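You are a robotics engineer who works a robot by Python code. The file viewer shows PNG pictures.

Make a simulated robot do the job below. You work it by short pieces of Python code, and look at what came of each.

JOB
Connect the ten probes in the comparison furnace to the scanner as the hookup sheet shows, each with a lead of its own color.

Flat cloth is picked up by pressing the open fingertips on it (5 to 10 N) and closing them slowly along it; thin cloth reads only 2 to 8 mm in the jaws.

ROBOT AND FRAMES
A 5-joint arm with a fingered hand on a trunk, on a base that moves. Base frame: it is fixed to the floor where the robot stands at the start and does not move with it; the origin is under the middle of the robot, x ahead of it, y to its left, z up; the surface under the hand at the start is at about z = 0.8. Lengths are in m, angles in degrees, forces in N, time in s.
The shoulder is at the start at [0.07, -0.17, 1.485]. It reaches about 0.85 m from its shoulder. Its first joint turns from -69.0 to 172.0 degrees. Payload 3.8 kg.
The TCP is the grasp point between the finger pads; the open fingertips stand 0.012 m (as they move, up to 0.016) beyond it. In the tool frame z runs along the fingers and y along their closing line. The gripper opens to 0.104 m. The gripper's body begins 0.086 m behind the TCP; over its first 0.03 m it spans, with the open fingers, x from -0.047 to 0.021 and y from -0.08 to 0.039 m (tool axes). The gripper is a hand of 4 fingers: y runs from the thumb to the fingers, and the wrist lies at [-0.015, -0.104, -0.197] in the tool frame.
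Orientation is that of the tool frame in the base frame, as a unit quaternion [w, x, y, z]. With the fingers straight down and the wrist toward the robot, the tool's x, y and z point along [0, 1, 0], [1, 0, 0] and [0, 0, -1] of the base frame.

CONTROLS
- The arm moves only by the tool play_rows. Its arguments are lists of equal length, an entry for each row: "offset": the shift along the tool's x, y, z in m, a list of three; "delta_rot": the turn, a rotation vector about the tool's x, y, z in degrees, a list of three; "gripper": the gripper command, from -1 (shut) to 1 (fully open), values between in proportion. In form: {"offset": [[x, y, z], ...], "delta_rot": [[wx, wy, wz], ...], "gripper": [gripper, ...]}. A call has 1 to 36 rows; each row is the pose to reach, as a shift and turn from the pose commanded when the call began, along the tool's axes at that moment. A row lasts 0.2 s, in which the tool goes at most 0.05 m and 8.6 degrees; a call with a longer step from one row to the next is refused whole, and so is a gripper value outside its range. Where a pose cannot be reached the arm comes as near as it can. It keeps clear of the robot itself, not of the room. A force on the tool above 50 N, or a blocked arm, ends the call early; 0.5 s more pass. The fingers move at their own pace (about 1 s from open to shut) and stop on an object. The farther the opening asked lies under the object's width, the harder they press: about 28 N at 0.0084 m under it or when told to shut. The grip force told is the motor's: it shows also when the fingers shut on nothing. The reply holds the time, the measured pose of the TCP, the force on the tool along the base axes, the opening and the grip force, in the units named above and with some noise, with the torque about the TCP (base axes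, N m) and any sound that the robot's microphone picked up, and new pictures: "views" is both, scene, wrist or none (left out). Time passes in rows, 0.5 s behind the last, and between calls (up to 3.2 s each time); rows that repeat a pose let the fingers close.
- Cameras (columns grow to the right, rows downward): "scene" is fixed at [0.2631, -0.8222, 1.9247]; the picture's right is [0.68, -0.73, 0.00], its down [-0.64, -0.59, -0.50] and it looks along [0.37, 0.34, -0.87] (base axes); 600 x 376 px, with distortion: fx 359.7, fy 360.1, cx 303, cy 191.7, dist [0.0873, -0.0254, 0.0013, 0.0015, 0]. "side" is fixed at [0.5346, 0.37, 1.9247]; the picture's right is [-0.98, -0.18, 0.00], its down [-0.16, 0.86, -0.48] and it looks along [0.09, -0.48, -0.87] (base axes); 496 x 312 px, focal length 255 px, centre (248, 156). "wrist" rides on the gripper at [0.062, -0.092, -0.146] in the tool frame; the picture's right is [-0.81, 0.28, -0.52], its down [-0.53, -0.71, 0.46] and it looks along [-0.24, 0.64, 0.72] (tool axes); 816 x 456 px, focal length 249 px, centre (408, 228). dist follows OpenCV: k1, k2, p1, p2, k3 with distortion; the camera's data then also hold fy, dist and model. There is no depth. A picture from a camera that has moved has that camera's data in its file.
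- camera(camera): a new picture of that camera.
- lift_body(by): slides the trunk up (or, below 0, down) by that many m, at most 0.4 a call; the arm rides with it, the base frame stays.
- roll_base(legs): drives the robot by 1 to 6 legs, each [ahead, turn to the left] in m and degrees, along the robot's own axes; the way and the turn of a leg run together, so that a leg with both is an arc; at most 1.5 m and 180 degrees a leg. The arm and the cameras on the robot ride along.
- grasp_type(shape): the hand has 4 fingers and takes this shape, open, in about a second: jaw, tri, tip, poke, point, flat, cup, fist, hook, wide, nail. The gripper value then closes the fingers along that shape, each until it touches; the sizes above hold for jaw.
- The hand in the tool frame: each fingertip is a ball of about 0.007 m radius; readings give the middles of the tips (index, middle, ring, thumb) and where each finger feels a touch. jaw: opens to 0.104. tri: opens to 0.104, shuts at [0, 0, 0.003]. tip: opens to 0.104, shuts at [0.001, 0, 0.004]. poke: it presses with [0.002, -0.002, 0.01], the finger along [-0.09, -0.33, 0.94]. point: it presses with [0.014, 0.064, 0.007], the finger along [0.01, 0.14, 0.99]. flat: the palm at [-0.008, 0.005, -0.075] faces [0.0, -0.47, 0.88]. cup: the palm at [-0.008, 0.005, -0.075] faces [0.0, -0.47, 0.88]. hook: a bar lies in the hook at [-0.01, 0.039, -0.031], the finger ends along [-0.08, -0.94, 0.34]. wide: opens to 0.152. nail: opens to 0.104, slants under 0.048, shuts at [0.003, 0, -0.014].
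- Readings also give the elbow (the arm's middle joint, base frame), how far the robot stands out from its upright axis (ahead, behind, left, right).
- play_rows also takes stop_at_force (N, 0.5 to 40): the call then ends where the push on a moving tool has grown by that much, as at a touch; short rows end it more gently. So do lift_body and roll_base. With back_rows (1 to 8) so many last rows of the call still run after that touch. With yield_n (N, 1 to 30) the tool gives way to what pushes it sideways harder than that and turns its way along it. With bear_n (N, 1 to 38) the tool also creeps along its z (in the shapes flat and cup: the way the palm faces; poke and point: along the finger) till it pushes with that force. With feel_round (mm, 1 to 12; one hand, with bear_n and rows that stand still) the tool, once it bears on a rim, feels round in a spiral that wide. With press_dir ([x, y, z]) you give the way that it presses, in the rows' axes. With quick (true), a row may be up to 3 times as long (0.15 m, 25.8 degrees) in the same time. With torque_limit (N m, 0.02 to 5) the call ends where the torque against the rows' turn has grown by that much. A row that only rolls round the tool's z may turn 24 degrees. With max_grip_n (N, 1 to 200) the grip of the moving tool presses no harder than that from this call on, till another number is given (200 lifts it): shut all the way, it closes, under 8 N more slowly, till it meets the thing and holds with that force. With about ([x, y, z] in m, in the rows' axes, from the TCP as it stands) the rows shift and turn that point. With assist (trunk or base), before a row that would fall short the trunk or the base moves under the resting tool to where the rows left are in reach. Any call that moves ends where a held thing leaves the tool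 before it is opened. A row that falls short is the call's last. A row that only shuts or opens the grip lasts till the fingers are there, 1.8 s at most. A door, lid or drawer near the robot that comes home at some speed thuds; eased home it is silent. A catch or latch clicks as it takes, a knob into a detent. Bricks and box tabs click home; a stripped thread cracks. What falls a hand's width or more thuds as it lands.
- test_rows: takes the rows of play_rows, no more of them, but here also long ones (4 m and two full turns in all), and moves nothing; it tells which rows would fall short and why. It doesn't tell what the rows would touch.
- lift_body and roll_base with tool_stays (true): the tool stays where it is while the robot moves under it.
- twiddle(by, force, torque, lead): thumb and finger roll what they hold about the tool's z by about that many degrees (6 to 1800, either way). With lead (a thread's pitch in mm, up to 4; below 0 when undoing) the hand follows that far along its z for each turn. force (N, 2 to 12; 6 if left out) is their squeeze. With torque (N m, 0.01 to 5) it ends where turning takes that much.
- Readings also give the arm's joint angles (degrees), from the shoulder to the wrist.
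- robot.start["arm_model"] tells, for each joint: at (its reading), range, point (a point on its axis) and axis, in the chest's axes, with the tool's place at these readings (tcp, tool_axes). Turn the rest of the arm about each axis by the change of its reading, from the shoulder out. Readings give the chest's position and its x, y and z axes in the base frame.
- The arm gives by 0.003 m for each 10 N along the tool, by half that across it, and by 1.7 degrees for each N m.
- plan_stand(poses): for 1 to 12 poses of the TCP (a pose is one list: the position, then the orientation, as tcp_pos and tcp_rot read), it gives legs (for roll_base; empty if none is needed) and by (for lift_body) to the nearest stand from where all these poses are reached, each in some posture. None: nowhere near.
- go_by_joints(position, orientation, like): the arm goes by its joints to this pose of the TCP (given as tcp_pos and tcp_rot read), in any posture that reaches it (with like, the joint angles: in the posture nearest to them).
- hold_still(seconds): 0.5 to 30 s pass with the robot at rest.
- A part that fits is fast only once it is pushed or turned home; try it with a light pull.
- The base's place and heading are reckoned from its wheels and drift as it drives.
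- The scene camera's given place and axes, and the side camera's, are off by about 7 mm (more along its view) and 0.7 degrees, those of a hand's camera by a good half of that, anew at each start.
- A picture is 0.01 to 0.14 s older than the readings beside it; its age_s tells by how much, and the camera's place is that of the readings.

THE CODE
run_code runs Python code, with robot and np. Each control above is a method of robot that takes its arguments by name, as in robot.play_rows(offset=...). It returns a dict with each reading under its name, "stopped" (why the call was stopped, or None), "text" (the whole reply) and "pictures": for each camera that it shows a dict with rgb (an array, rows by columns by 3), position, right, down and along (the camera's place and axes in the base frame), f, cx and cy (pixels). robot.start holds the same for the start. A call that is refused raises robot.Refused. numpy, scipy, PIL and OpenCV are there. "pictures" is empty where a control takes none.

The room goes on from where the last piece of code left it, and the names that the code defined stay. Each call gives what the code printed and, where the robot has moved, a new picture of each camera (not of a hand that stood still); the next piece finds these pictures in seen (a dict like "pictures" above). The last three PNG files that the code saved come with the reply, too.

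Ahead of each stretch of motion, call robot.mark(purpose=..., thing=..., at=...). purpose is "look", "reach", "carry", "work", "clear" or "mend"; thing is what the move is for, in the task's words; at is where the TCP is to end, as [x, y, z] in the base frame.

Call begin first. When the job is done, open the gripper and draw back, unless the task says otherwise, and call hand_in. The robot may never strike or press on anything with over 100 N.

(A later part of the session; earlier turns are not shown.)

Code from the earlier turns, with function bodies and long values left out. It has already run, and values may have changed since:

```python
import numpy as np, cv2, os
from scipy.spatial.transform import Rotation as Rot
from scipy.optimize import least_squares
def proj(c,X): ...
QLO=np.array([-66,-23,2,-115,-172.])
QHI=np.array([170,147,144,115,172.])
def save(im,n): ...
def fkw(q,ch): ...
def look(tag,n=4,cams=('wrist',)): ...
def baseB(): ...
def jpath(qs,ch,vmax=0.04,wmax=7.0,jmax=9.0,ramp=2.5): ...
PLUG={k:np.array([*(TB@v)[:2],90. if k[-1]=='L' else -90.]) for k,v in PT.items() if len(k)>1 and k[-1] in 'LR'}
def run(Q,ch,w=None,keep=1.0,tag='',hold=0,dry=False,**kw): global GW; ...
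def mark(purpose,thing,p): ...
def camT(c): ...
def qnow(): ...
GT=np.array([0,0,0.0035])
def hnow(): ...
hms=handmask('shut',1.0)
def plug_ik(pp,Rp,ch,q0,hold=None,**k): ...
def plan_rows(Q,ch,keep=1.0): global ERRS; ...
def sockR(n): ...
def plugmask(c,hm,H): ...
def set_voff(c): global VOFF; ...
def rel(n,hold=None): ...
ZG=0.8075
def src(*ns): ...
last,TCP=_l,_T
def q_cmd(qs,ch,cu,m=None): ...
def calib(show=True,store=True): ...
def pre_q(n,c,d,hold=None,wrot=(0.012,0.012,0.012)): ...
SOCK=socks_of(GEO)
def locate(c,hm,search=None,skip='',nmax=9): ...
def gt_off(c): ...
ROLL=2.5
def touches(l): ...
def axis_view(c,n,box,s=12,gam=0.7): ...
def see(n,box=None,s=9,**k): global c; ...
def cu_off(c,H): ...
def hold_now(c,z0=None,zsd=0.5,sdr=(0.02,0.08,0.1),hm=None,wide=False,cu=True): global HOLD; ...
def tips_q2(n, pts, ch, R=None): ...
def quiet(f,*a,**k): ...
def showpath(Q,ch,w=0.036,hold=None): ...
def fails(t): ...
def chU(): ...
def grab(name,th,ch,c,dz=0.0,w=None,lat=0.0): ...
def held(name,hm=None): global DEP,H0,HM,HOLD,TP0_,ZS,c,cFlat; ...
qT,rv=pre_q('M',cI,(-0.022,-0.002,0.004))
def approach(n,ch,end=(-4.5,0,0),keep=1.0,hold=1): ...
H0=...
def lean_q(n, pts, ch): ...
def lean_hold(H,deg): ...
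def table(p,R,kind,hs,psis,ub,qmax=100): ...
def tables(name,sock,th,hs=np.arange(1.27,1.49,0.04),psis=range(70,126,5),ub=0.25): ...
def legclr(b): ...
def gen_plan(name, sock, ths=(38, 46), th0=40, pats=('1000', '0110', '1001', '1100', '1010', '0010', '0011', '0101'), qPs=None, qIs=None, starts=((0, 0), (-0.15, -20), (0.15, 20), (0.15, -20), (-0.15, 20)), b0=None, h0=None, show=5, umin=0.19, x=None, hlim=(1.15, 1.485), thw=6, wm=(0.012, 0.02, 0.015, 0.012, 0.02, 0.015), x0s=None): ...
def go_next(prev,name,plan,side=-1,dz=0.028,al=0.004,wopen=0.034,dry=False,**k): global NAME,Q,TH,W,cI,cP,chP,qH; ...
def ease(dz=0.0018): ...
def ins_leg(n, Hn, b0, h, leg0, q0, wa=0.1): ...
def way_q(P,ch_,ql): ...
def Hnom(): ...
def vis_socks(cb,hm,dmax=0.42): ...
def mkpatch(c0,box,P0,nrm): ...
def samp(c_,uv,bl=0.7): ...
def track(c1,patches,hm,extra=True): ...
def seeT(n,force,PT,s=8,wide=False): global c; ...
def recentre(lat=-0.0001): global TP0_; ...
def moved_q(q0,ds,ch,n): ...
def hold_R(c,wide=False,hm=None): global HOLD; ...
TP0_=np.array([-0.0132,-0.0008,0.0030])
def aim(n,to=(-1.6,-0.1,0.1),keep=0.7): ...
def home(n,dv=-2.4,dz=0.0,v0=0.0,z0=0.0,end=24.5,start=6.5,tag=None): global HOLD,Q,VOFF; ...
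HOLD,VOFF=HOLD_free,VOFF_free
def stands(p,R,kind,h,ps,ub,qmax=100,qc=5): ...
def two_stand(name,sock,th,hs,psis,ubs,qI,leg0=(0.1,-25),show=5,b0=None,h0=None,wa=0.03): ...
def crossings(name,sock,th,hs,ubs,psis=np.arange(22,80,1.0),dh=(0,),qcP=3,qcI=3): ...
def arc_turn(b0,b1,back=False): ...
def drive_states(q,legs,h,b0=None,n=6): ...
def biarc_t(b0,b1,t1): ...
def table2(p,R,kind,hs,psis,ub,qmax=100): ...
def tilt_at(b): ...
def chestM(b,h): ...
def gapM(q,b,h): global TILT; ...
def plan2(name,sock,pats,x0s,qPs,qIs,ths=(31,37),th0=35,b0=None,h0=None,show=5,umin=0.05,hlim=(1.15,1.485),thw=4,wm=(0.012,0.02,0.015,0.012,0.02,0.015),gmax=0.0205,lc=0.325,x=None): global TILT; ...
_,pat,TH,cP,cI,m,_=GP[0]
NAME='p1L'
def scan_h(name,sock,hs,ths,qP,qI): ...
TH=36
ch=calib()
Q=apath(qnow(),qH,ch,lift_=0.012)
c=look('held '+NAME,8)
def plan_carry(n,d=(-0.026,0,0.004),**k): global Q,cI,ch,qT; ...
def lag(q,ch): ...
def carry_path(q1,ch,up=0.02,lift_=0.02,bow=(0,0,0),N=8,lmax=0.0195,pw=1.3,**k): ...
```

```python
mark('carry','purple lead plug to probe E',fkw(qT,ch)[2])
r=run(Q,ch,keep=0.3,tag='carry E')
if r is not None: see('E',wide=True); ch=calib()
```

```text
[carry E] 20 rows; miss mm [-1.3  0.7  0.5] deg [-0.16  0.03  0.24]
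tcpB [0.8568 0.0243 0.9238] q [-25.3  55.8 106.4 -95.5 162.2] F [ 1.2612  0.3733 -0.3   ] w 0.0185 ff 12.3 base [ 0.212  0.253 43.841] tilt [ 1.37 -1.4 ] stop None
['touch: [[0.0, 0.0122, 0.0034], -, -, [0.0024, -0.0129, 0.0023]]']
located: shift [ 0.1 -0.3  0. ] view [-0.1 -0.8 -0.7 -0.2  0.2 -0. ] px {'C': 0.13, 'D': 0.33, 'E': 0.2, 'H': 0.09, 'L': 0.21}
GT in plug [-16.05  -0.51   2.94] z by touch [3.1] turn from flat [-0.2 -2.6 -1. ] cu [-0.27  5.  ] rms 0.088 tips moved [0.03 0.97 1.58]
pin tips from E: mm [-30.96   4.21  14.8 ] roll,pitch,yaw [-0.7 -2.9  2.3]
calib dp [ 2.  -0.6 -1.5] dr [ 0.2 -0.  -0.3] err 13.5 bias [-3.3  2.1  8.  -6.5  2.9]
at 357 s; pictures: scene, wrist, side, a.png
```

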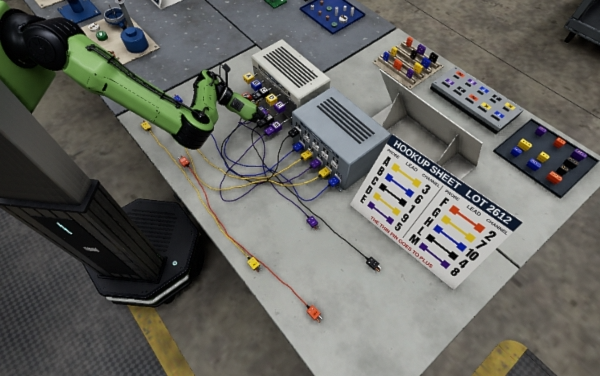

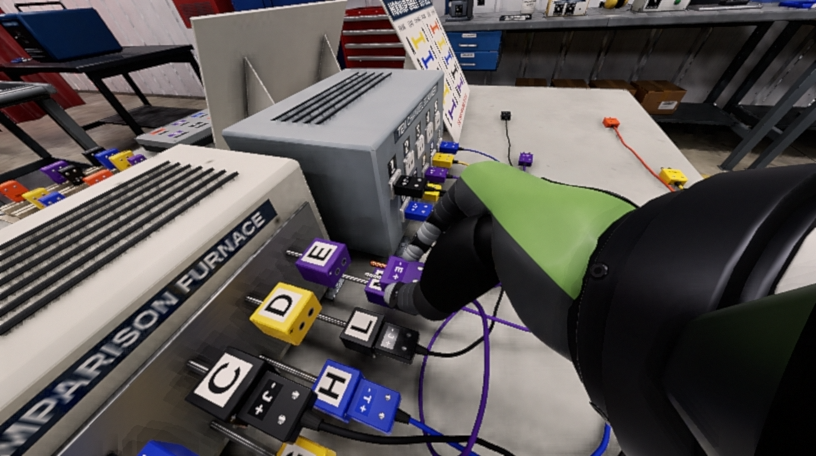

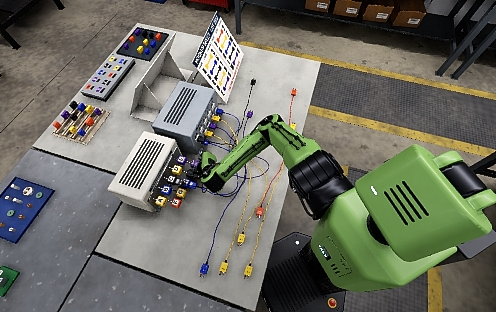

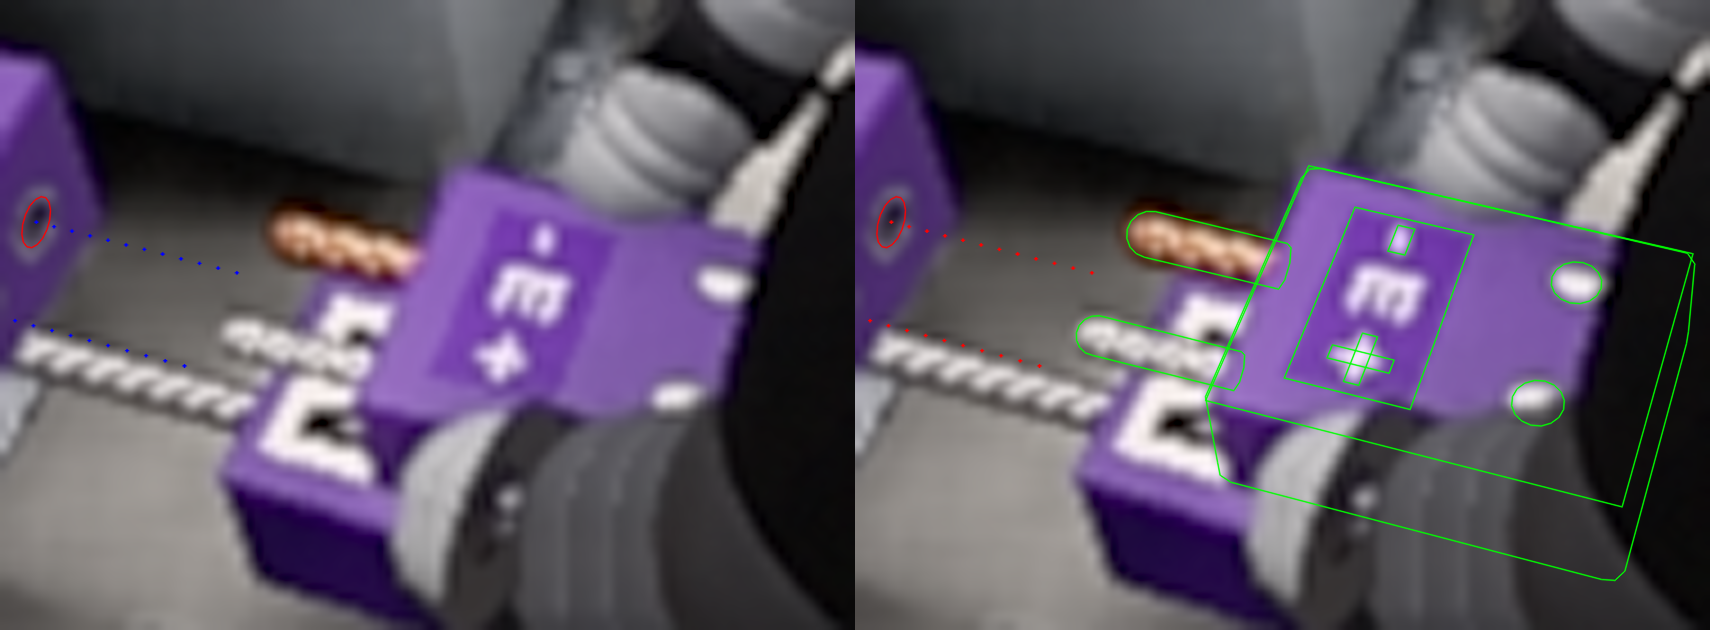

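```python
H_a=HOLD; hold_R(c); set_voff(c); rel('E'); H_b=HOLD; print(cu_off(c,HOLD)); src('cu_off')
def see2(n,box=None,s=9,wide=False):
    # the pins fix the direction, the finger touches (as they lay on the bench) fix the distance
    global c,HOLD
    c=look('at '+n,8); locate(c,plugmask(c,hms,HOLD),nmax=8); quiet(hold_now,c,wide=wide); H=HOLD; T=touches(c['rd'])
    if T is not None:
        M=T.mean(0); r_=H[1].T@(M-camT(c)['position']); r_/=np.linalg.norm(r_); sd=np.array([0.001,0.0005,0.0008]); e=(M-H[0])@H[1]-TP0_*[1,0.85,1]; d=(e*r_/sd**2).sum()/((r_/sd)**2).sum()
        DEP.append(d); dm=0.6*d+0.4*np.mean(DEP); HOLD=(H[0]+H[1]@r_*dm,H[1]); print('further along the ray',round(d*1000,2),'touch mid moved',((e-dm*r_)*1000).round(1),'GT in plug',(HOLD[1].T@(GT-HOLD[0])*1000).round(1),'turn from flat',Rot.from_matrix(H0[1].T@HOLD[1]).as_rotvec(degrees=True).round(1))
    set_voff(c); tp,rv=rel(n); u=proj(camT(c),HOLD[0]).astype(int); save(axis_view(c,n,box or (u[0]-45,u[1]-35,u[0]+50,u[1]+35),s),'a.png'); return tp
HOLD=H_a; see2('E'); ch=calib()
```

```text
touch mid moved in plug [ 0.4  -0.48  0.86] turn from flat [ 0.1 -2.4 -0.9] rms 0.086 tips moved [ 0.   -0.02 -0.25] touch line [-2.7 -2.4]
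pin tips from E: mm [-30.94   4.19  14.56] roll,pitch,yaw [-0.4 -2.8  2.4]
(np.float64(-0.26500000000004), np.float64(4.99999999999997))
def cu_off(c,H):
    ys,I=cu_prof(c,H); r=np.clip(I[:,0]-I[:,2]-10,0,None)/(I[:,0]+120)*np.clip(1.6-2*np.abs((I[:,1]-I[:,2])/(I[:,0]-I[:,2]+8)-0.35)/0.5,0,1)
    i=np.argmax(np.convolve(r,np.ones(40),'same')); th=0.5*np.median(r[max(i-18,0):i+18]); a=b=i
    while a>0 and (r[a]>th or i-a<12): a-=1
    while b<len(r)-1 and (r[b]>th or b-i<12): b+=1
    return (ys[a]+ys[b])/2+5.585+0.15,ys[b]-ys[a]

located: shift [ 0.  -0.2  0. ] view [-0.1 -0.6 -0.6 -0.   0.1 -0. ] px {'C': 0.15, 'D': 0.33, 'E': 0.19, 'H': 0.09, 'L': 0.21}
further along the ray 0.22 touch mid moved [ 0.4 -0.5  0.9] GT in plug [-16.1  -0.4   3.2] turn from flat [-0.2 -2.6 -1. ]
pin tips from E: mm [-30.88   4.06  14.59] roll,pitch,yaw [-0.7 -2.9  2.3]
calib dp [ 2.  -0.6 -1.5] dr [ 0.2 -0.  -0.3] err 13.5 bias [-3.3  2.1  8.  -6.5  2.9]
at 357 s; pictures: scene, wrist, side, a.png
```

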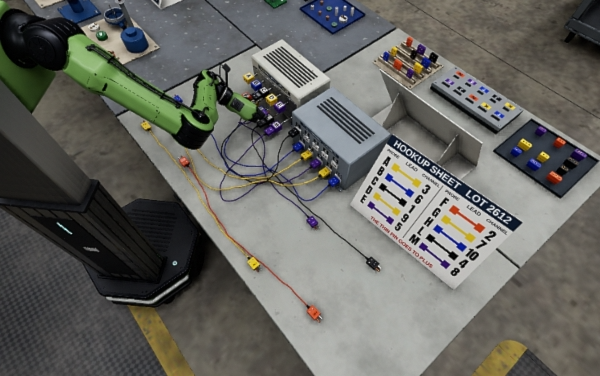

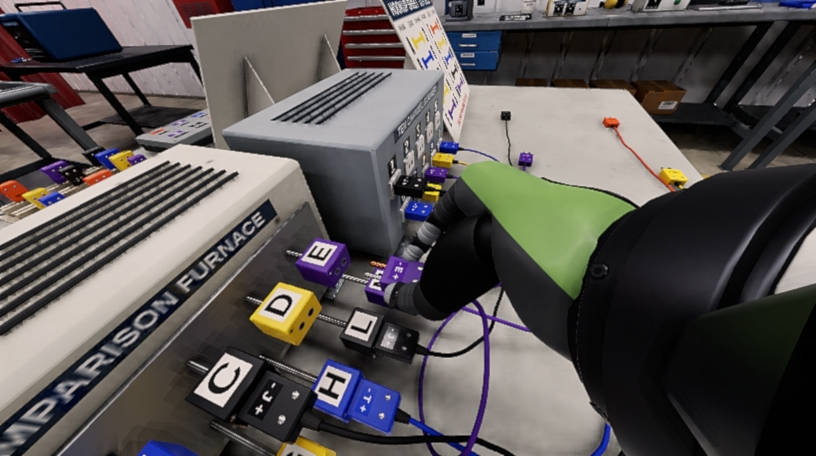

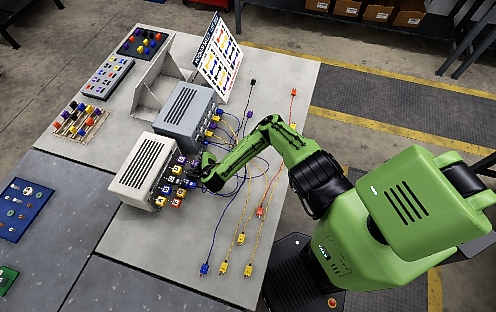

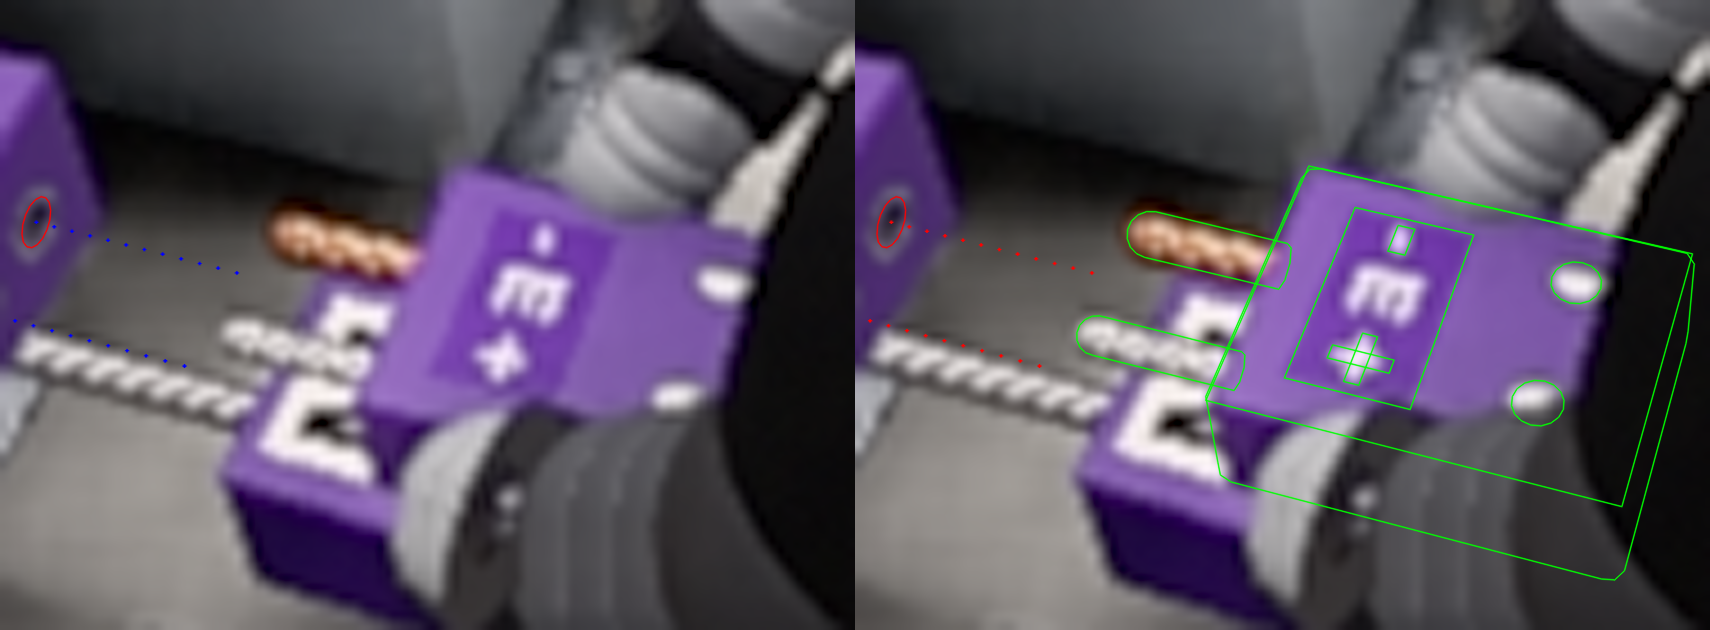

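```python
mark('carry','purple lead plug to probe E',SOCK['E']-[0.035,0,0])
approach('E',ch,end=(-4.5,0.2,0.2),keep=0.8); print(ERRS); see2('E'); ch=calib()
```

```text
pin tips from E: mm [-30.88   4.06  14.59] roll,pitch,yaw [-0.7 -2.9  2.3]
end turn [-1.1 -0.2 -0. ]
[line up E] 8 rows; miss mm [ 0.7 -5.  -1.5] deg [-0.21  0.01 -0.57]
tcpB [0.8841 0.0161 0.9094] q [-17.4  52.5  97.2 -94.  155.3] F [ 0.0135 -0.0991  0.    ] w 0.0186 ff 12.1 base [ 0.212  0.252 43.887] tilt [ 1.37 -1.4 ] stop None
['touch: [[0.0001, 0.0128, 0.0038], -, -, [0.0009, -0.0133, 0.0033]]']
[13, 13, 13, 12, 12, 12, 12]
located: shift [-0.1  0.1  0.1] view [-0.6  0.2 -1.1  0.6  0.5  0.7] px {'D': 0.3, 'E': 0.24, 'H': 0.07, 'L': 0.3}
further along the ray 0.75 touch mid moved [ 0.5 -0.3  0.3] GT in plug [-15.8   0.1   3.5] turn from flat [ 0.1 -2.9  1. ]
pin tips from E: mm [-4.83 -3.61 -2.06] roll,pitch,yaw [-0.9 -0.5  1.4]
calib dp [0.7 4.  0.4] dr [ 0.4 -0.   0.3] err 15.1 bias [-3.7  1.8  7.9 -6.3  3.3]
at 360 s; pictures: scene, wrist, side, a.png
```

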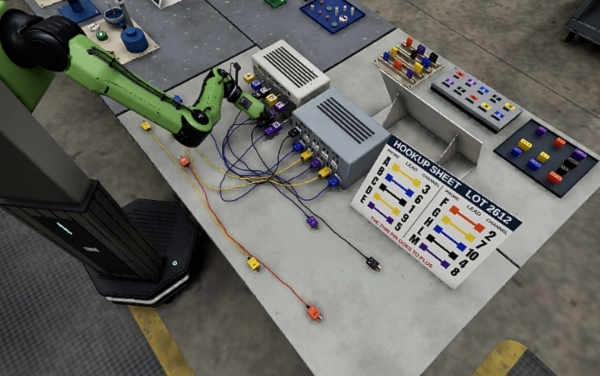

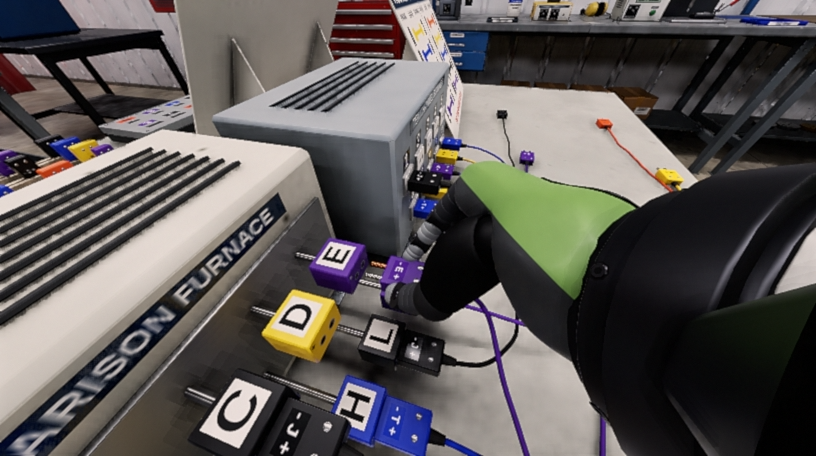

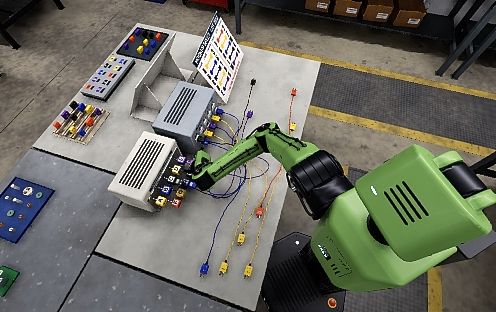

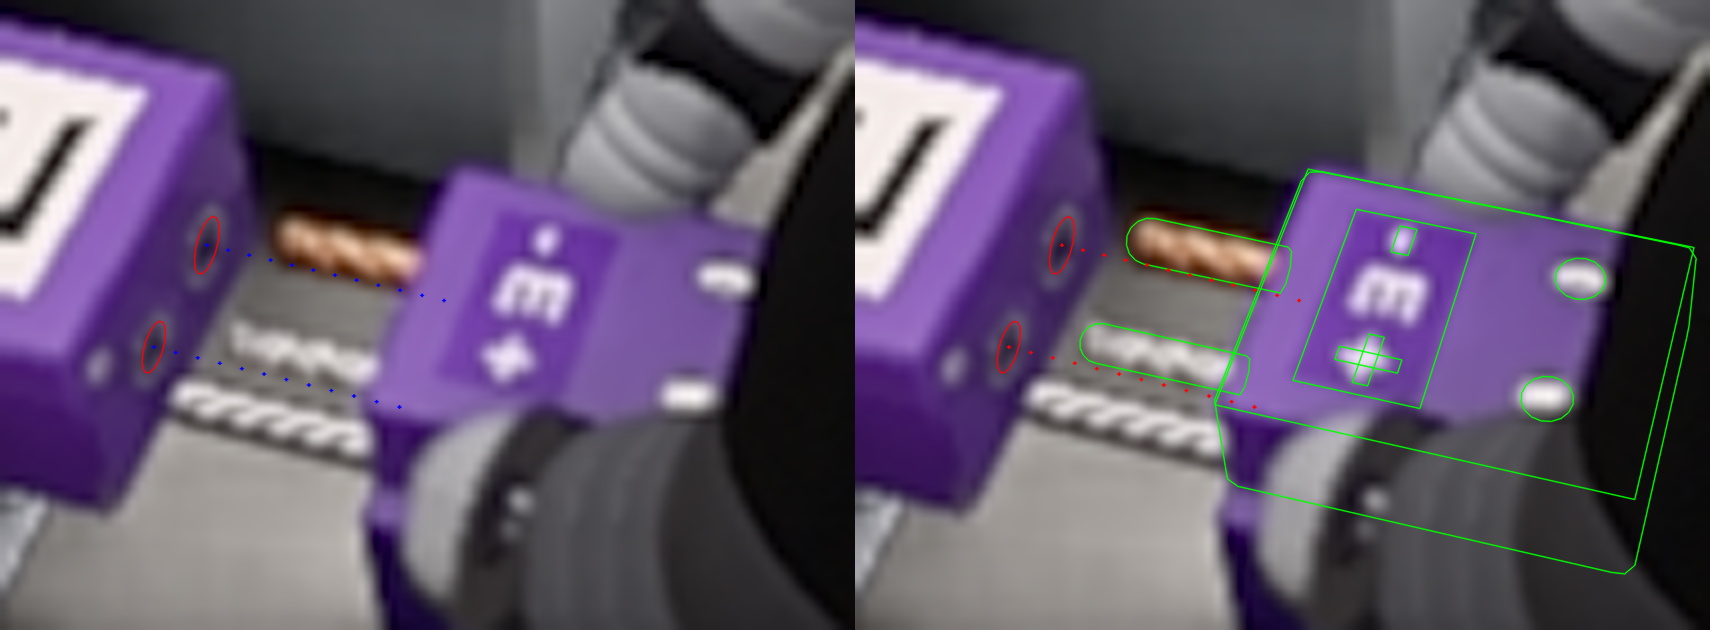

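```python
aim('E',to=(-2.6,0.2,0.2),keep=0.85); see2('E'); ch=calib()
```

```text
[aim E] 4 rows; miss mm [-1.6  0.1 -0.1] deg [-0.14  0.11 -0.12]
tcpB [0.8846 0.0201 0.9117] q [-16.8  52.5  97.5 -94.6 154.8] F [-0.5807 -0.1809 -0.4   ] w 0.0191 ff 12.8 base [ 0.212  0.251 43.943] tilt [ 1.38 -1.39] stop None
['touch: [[-0.0004, 0.0122, 0.004], -, -, [0.0023, -0.012, 0.002]]']
located: shift [ 0.1 -0.1  0.1] view [ 0.  -0.3 -0.3 -0.1 -0.1  1.1] px {'D': 0.32, 'E': 0.34, 'H': 0.13, 'L': 0.4}
further along the ray 0.36 touch mid moved [ 0.4 -0.4  0.9] GT in plug [-15.9   0.2   3.3] turn from flat [ 0.2 -1.3 -0.1]
pin tips from E: mm [-3.34 -0.96  0.33] roll,pitch,yaw [-0.8  1.3  0.3]
calib dp [2.1 3.5 0.1] dr [ 0.5 -0.1  0.4] err 14.7 bias [-3.8  1.7  8.2 -6.7  3.2]
at 361 s; pictures: scene, wrist, side, a.png
```

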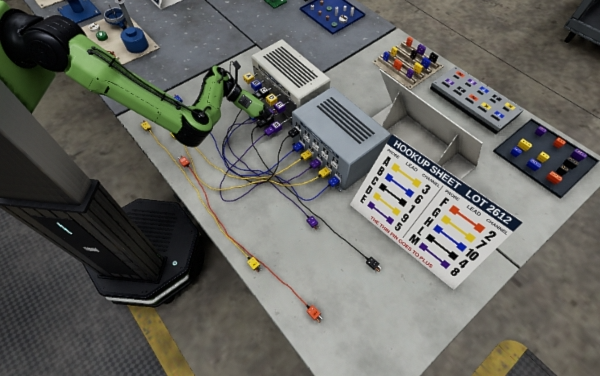

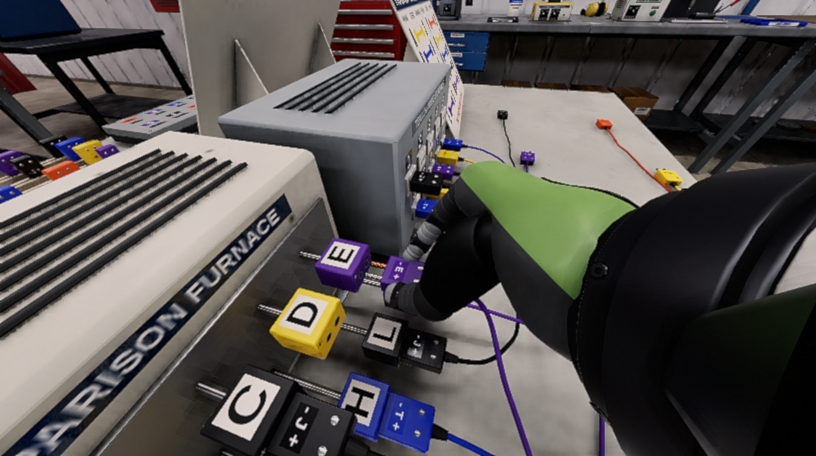

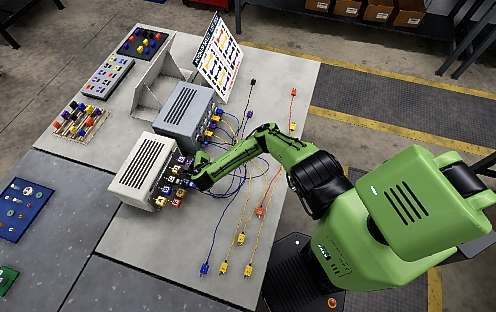

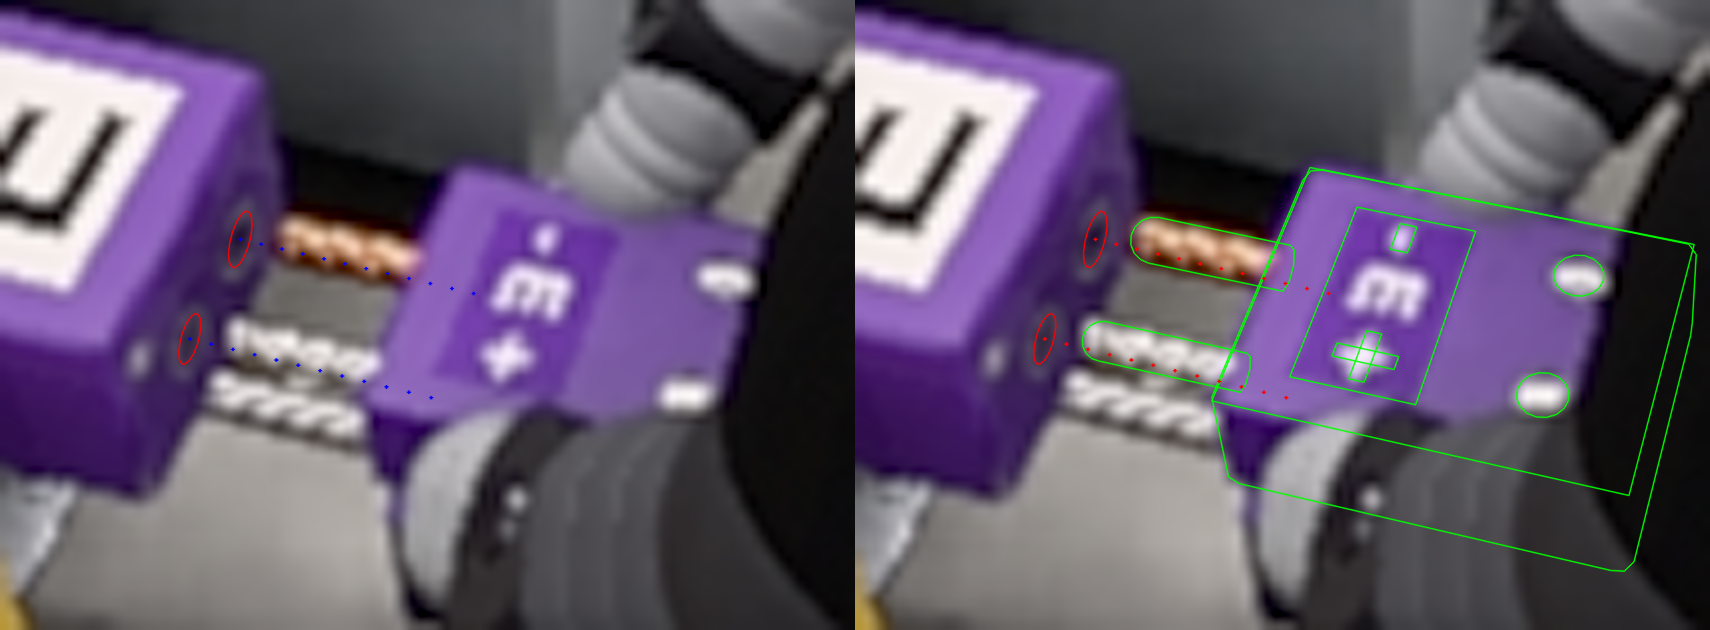

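```python
mark('work','purple lead plug into probe E',SOCK['E'])
aim('E',to=(-1.2,0.3,0.0),keep=1.0); see2('E'); ch=calib()
```

```text
[aim E] 4 rows; miss mm [-0.3  0.7 -0.3] deg [-0.02 -0.05  0.1 ]
tcpB [0.8866 0.022  0.911 ] q [-16.2  52.2  96.9 -94.3 154.3] F [ 0.1816 -0.5805  0.5   ] w 0.0191 ff 12.6 base [ 0.212  0.25  44.005] tilt [ 1.38 -1.39] stop None
['touch: [[-0.0001, 0.013, 0.0037], -, -, [0.0022, -0.013, 0.0028]]']
located: shift [ 0.2 -0.2  0. ] view [ 0.3 -1.1 -0.5 -0.2 -0.5  0.8] px {'D': 0.3, 'E': 0.32, 'H': 0.07, 'L': 0.37}
further along the ray 0.37 touch mid moved [ 0.7 -0.3  0.7] GT in plug [-15.9   0.2   3.3] turn from flat [ 0.2 -0.3 -0.6]
pin tips from E: mm [-0.98 -0.17 -0.91] roll,pitch,yaw [-0.7  2.2 -0.1]
calib dp [ 2.6  3.3 -0.2] dr [ 0.5 -0.1  0.3] err 14.0 bias [-3.9  1.7  8.3 -6.7  3.2]
at 362 s; pictures: scene, wrist, side, a.png
```

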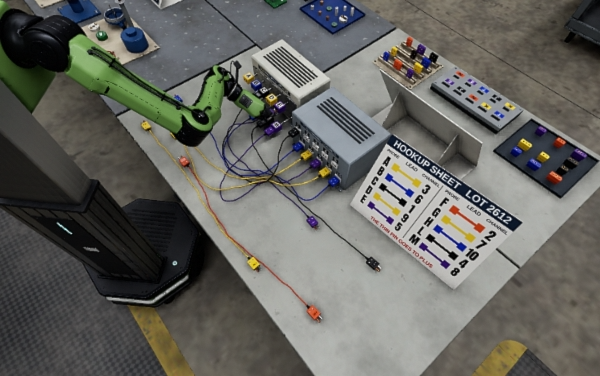

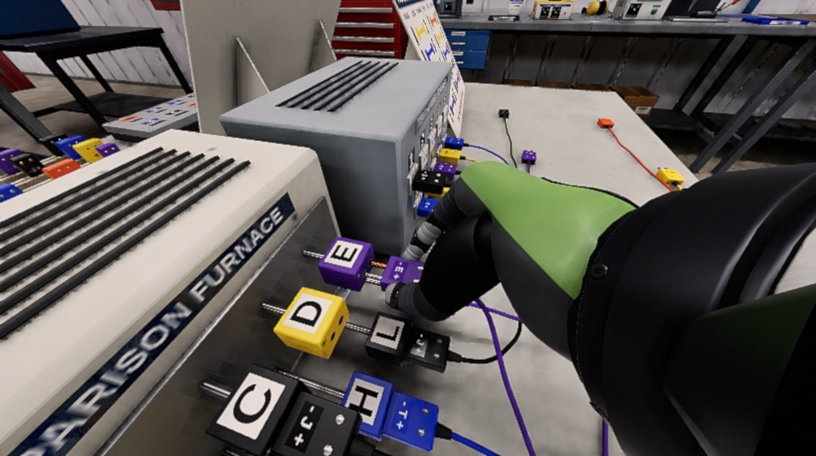

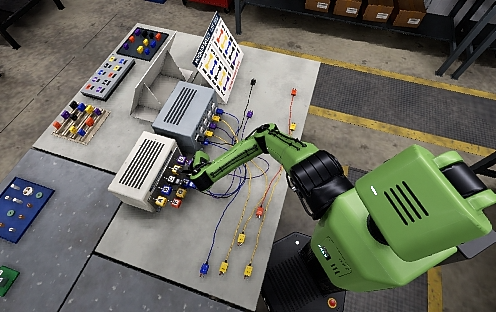

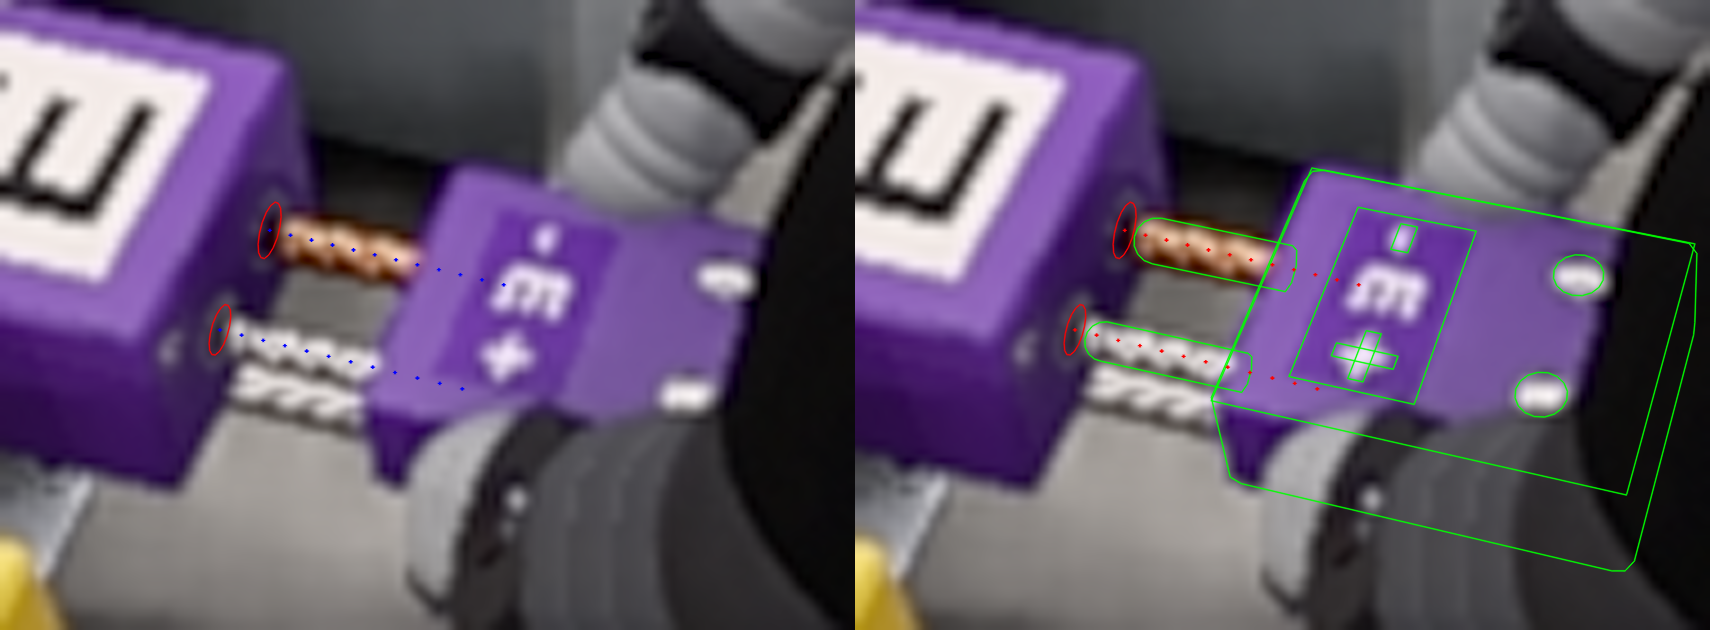

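```python
HOLD_free=HOLD; VOFF_free=VOFF.copy()
Q=tips_q2('E',[(-0.7,-0.15,-0.4),(0.3,-0.1,-0.3),(1.6,-0.1,-0.3),(3.2,-0.1,-0.3),(4.8,-0.1,-0.3)],ch); r=run(Q,ch,tag='feed E')
see2('E')
```

```text
[feed E] 5 rows; miss mm [-0.4 -2.8 -0.4] deg [-0.13  0.11 -0.17]
tcpB [0.8921 0.0191 0.9112] q [-15.2  52.1  95.5 -93.7 153.4] F [-1.7622  1.7733  0.3   ] w 0.0198 ff 20.9 base [ 0.212  0.249 44.049] tilt [ 1.35 -1.38] stop None
['touch: [[-0.0005, 0.0119, 0.0039], -, -, [0.0014, -0.0132, 0.0035]]']
located: shift [0.1 0.1 0. ] view [ 0.3  0.4 -0.9  1.1 -0.4  1. ] px {'D': 0.28, 'E': 0.3, 'H': 0.08, 'L': 0.26}
further along the ray 0.66 touch mid moved [1. 0. 0.] GT in plug [-15.3  -0.1   3.4] turn from flat [ 0.8 -0.1 -1.4]
pin tips from E: mm [ 3.56 -1.3  -1.55] roll,pitch,yaw [-0.1  2.6 -1.1]
at 363 s; pictures: scene, wrist, side, a.png
```

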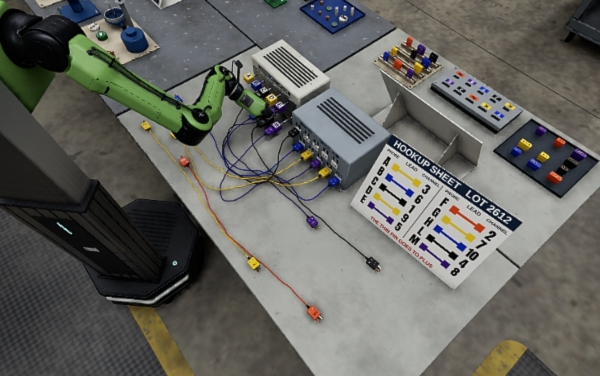

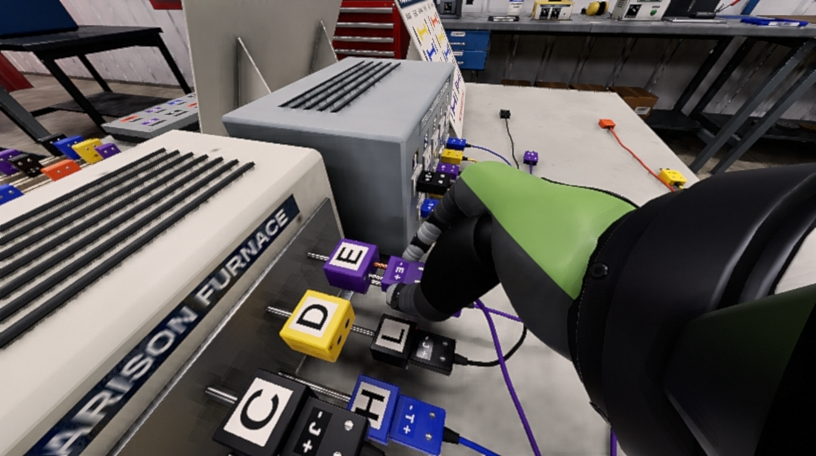

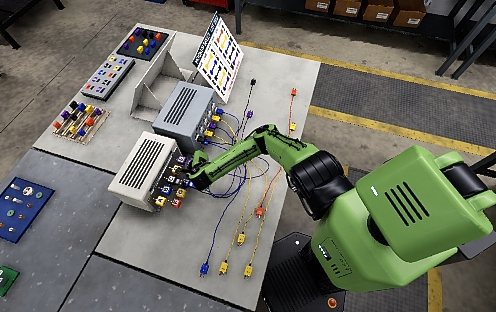

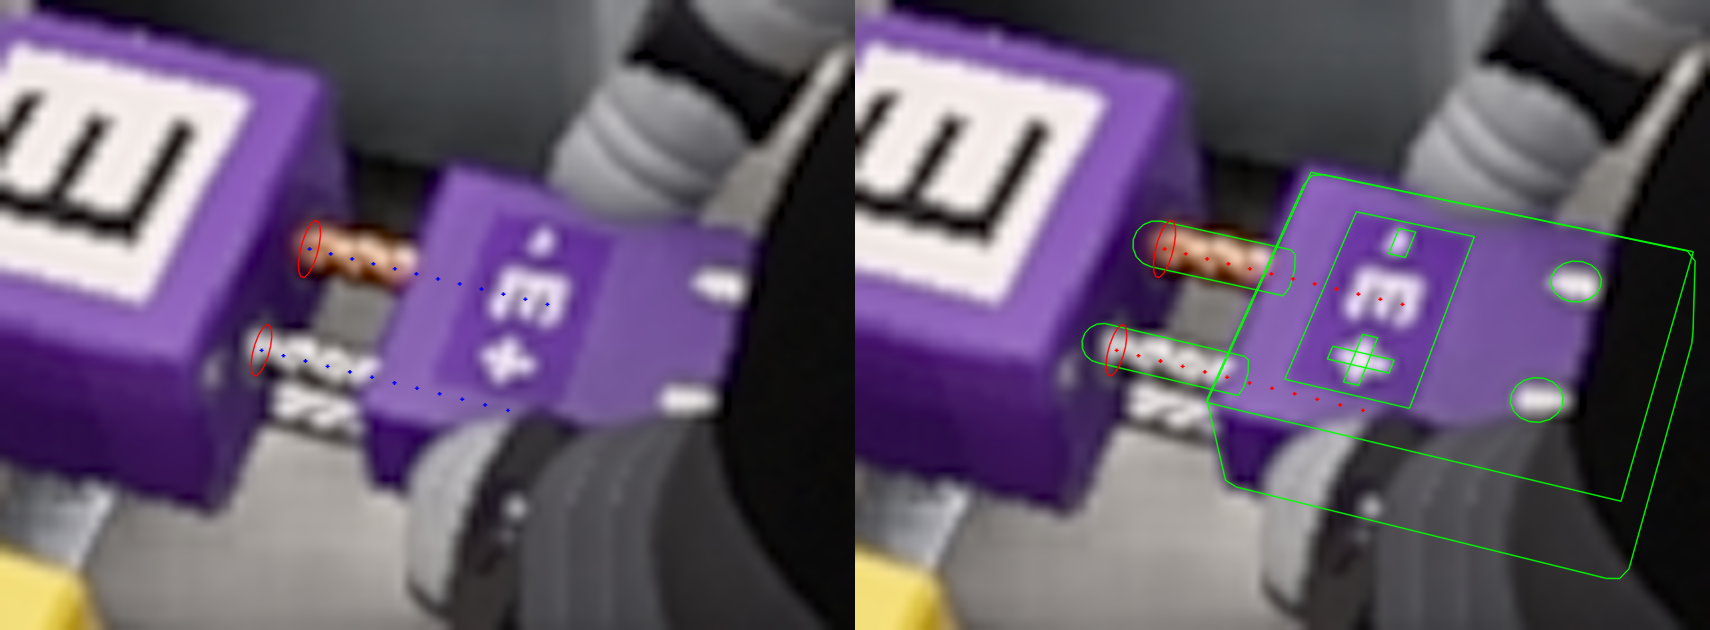

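```python
HOLD,VOFF=HOLD_free,VOFF_free; Rk=sockR('E')@Rot.from_rotvec(np.radians([0,2.0,0])).as_matrix()
Q=tips_q2('E',[(6.3,0.6,-0.4),(8.3,1.1,-0.5),(10.5,1.5,-0.5),(12.5,1.8,-0.5),(14,2.0,-0.5)],ch,R=Rk); r=run(Q,ch,tag='feed E b')
see2('E')
```

```text
[feed E b] 5 rows; miss mm [-3.8 -3.6 -0.3] deg [-0.29  0.06 -0.39]
tcpB [0.8978 0.0202 0.9111] q [-13.8  51.9  93.9 -92.8 152.8] F [-7.1127  0.3149  0.8   ] w 0.0176 ff 28.3 base [ 0.212  0.249 44.086] tilt [ 1.29 -1.38] stop None
['touch: [[-0.0001, 0.013, 0.0039], -, -, [0.0001, -0.0123, 0.0034]]']
located: shift [ 0.1 -0.1 -0. ] view [ 0.7 -0.4 -0.4  0.1 -1.6 -0.2] px {'D': 0.09, 'H': 0.32, 'L': 0.33}
further along the ray 0.92 touch mid moved [ 1.5 -0.   0. ] GT in plug [-14.4   0.9   3.6] turn from flat [-1.2 -0.1  2.2]
pin tips from E: mm [ 9.11 -0.48 -0.98] roll,pitch,yaw [-1.6  2.3  2.5]
at 365 s; pictures: scene, wrist, side, a.png
```

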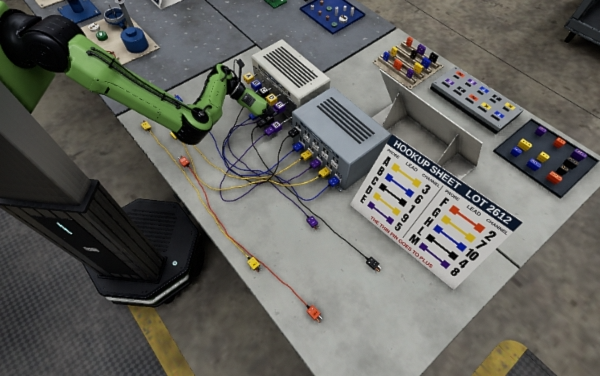

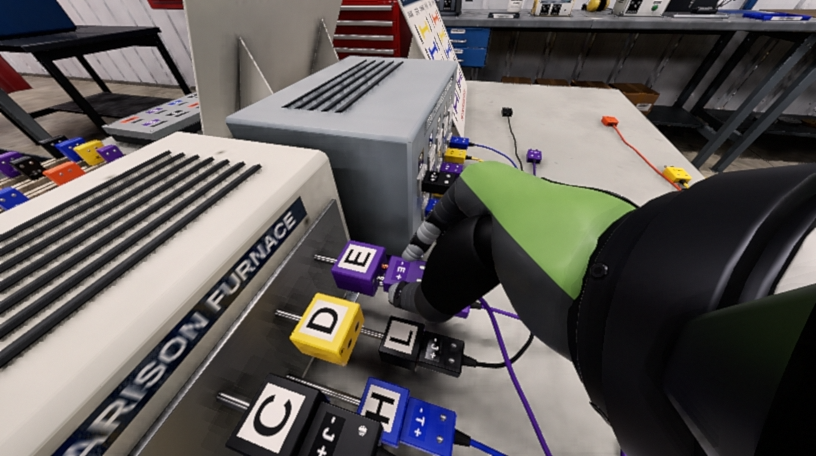

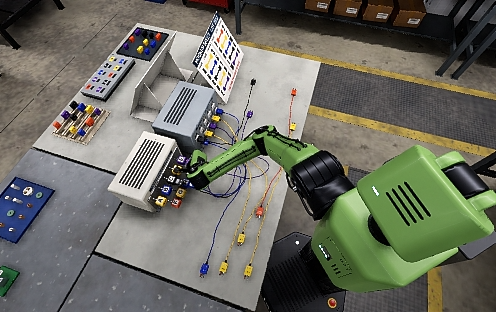

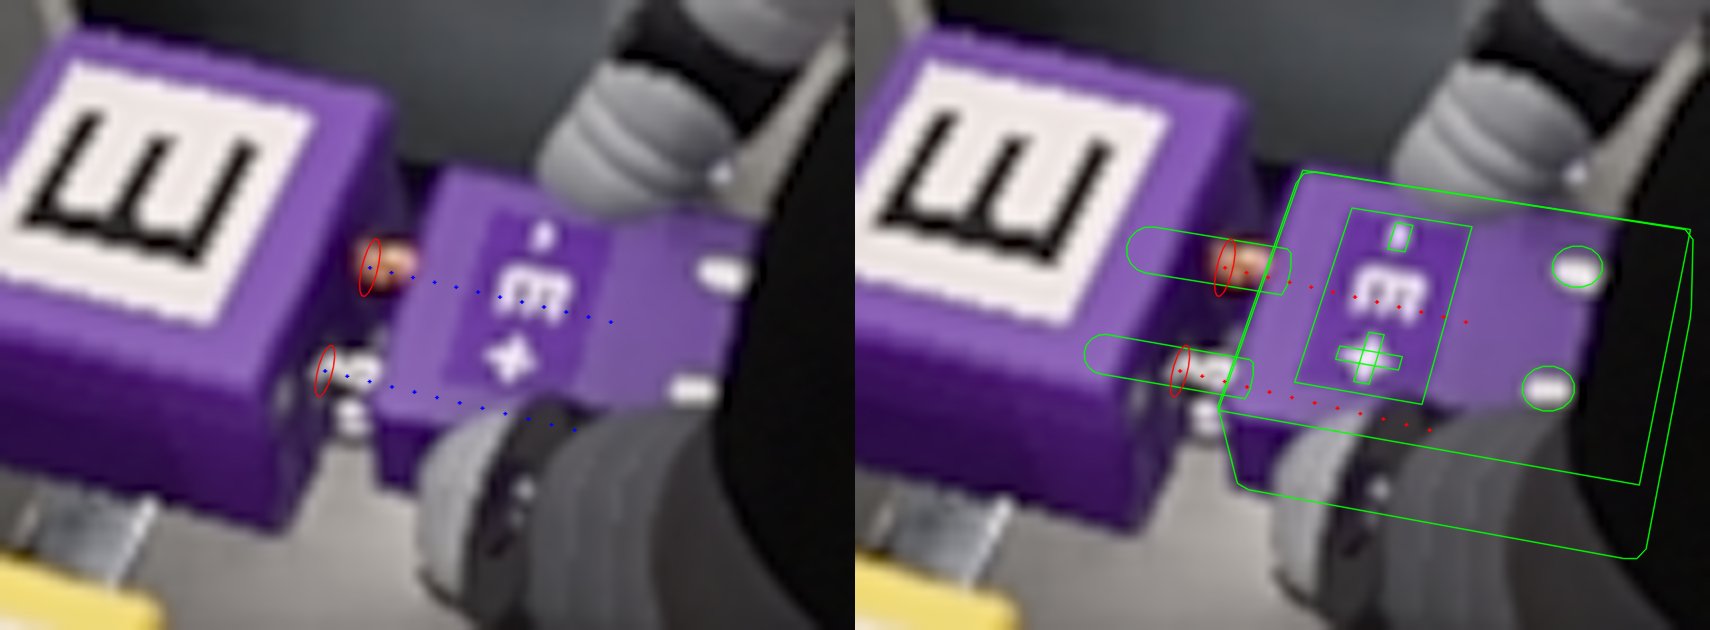

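```python
HOLD,VOFF=HOLD_free,VOFF_free
Q=tips_q2('E',[(16,2.7,-0.4),(18.5,3.2,-0.4),(21,3.6,-0.4),(23,3.9,-0.4),(24.8,4.1,-0.4)],ch,R=Rk); r=run(Q,ch,tag='home E')
see2('E')
```

```text
[home E] 5 rows; miss mm [-7.6 -4.6 -0.5] deg [-0.64  0.59 -0.79]
tcpB [0.9049 0.0212 0.9109] q [-11.7  51.3  91.8 -92.4 151.1] F [-12.5159  -0.0364   2.9   ] w 0.0172 ff 28.1 base [ 0.212  0.249 44.073] tilt [ 1.19 -1.35] stop None
['touch: [[0.0003, 0.0129, 0.0042], -, -, [0.0002, -0.0125, 0.0036]]', 'heard: snap']
located: shift [-0.  -0.1 -0. ] view [-0.  -0.4 -0.6  0.3 -1.  -0.5] px {'D': 0.15, 'H': 0.35, 'L': 0.44}
further along the ray 5.31 touch mid moved [-1.9 -3.2  3. ] GT in plug [-18.1  -2.4   6.6] turn from flat [ 3.9 -8.2  6.7]
pin tips from E: mm [19.02  6.49 -0.05] roll,pitch,yaw [ 3.7 -5.2  6.4]
at 366 s; pictures: scene, wrist, side, a.png
```

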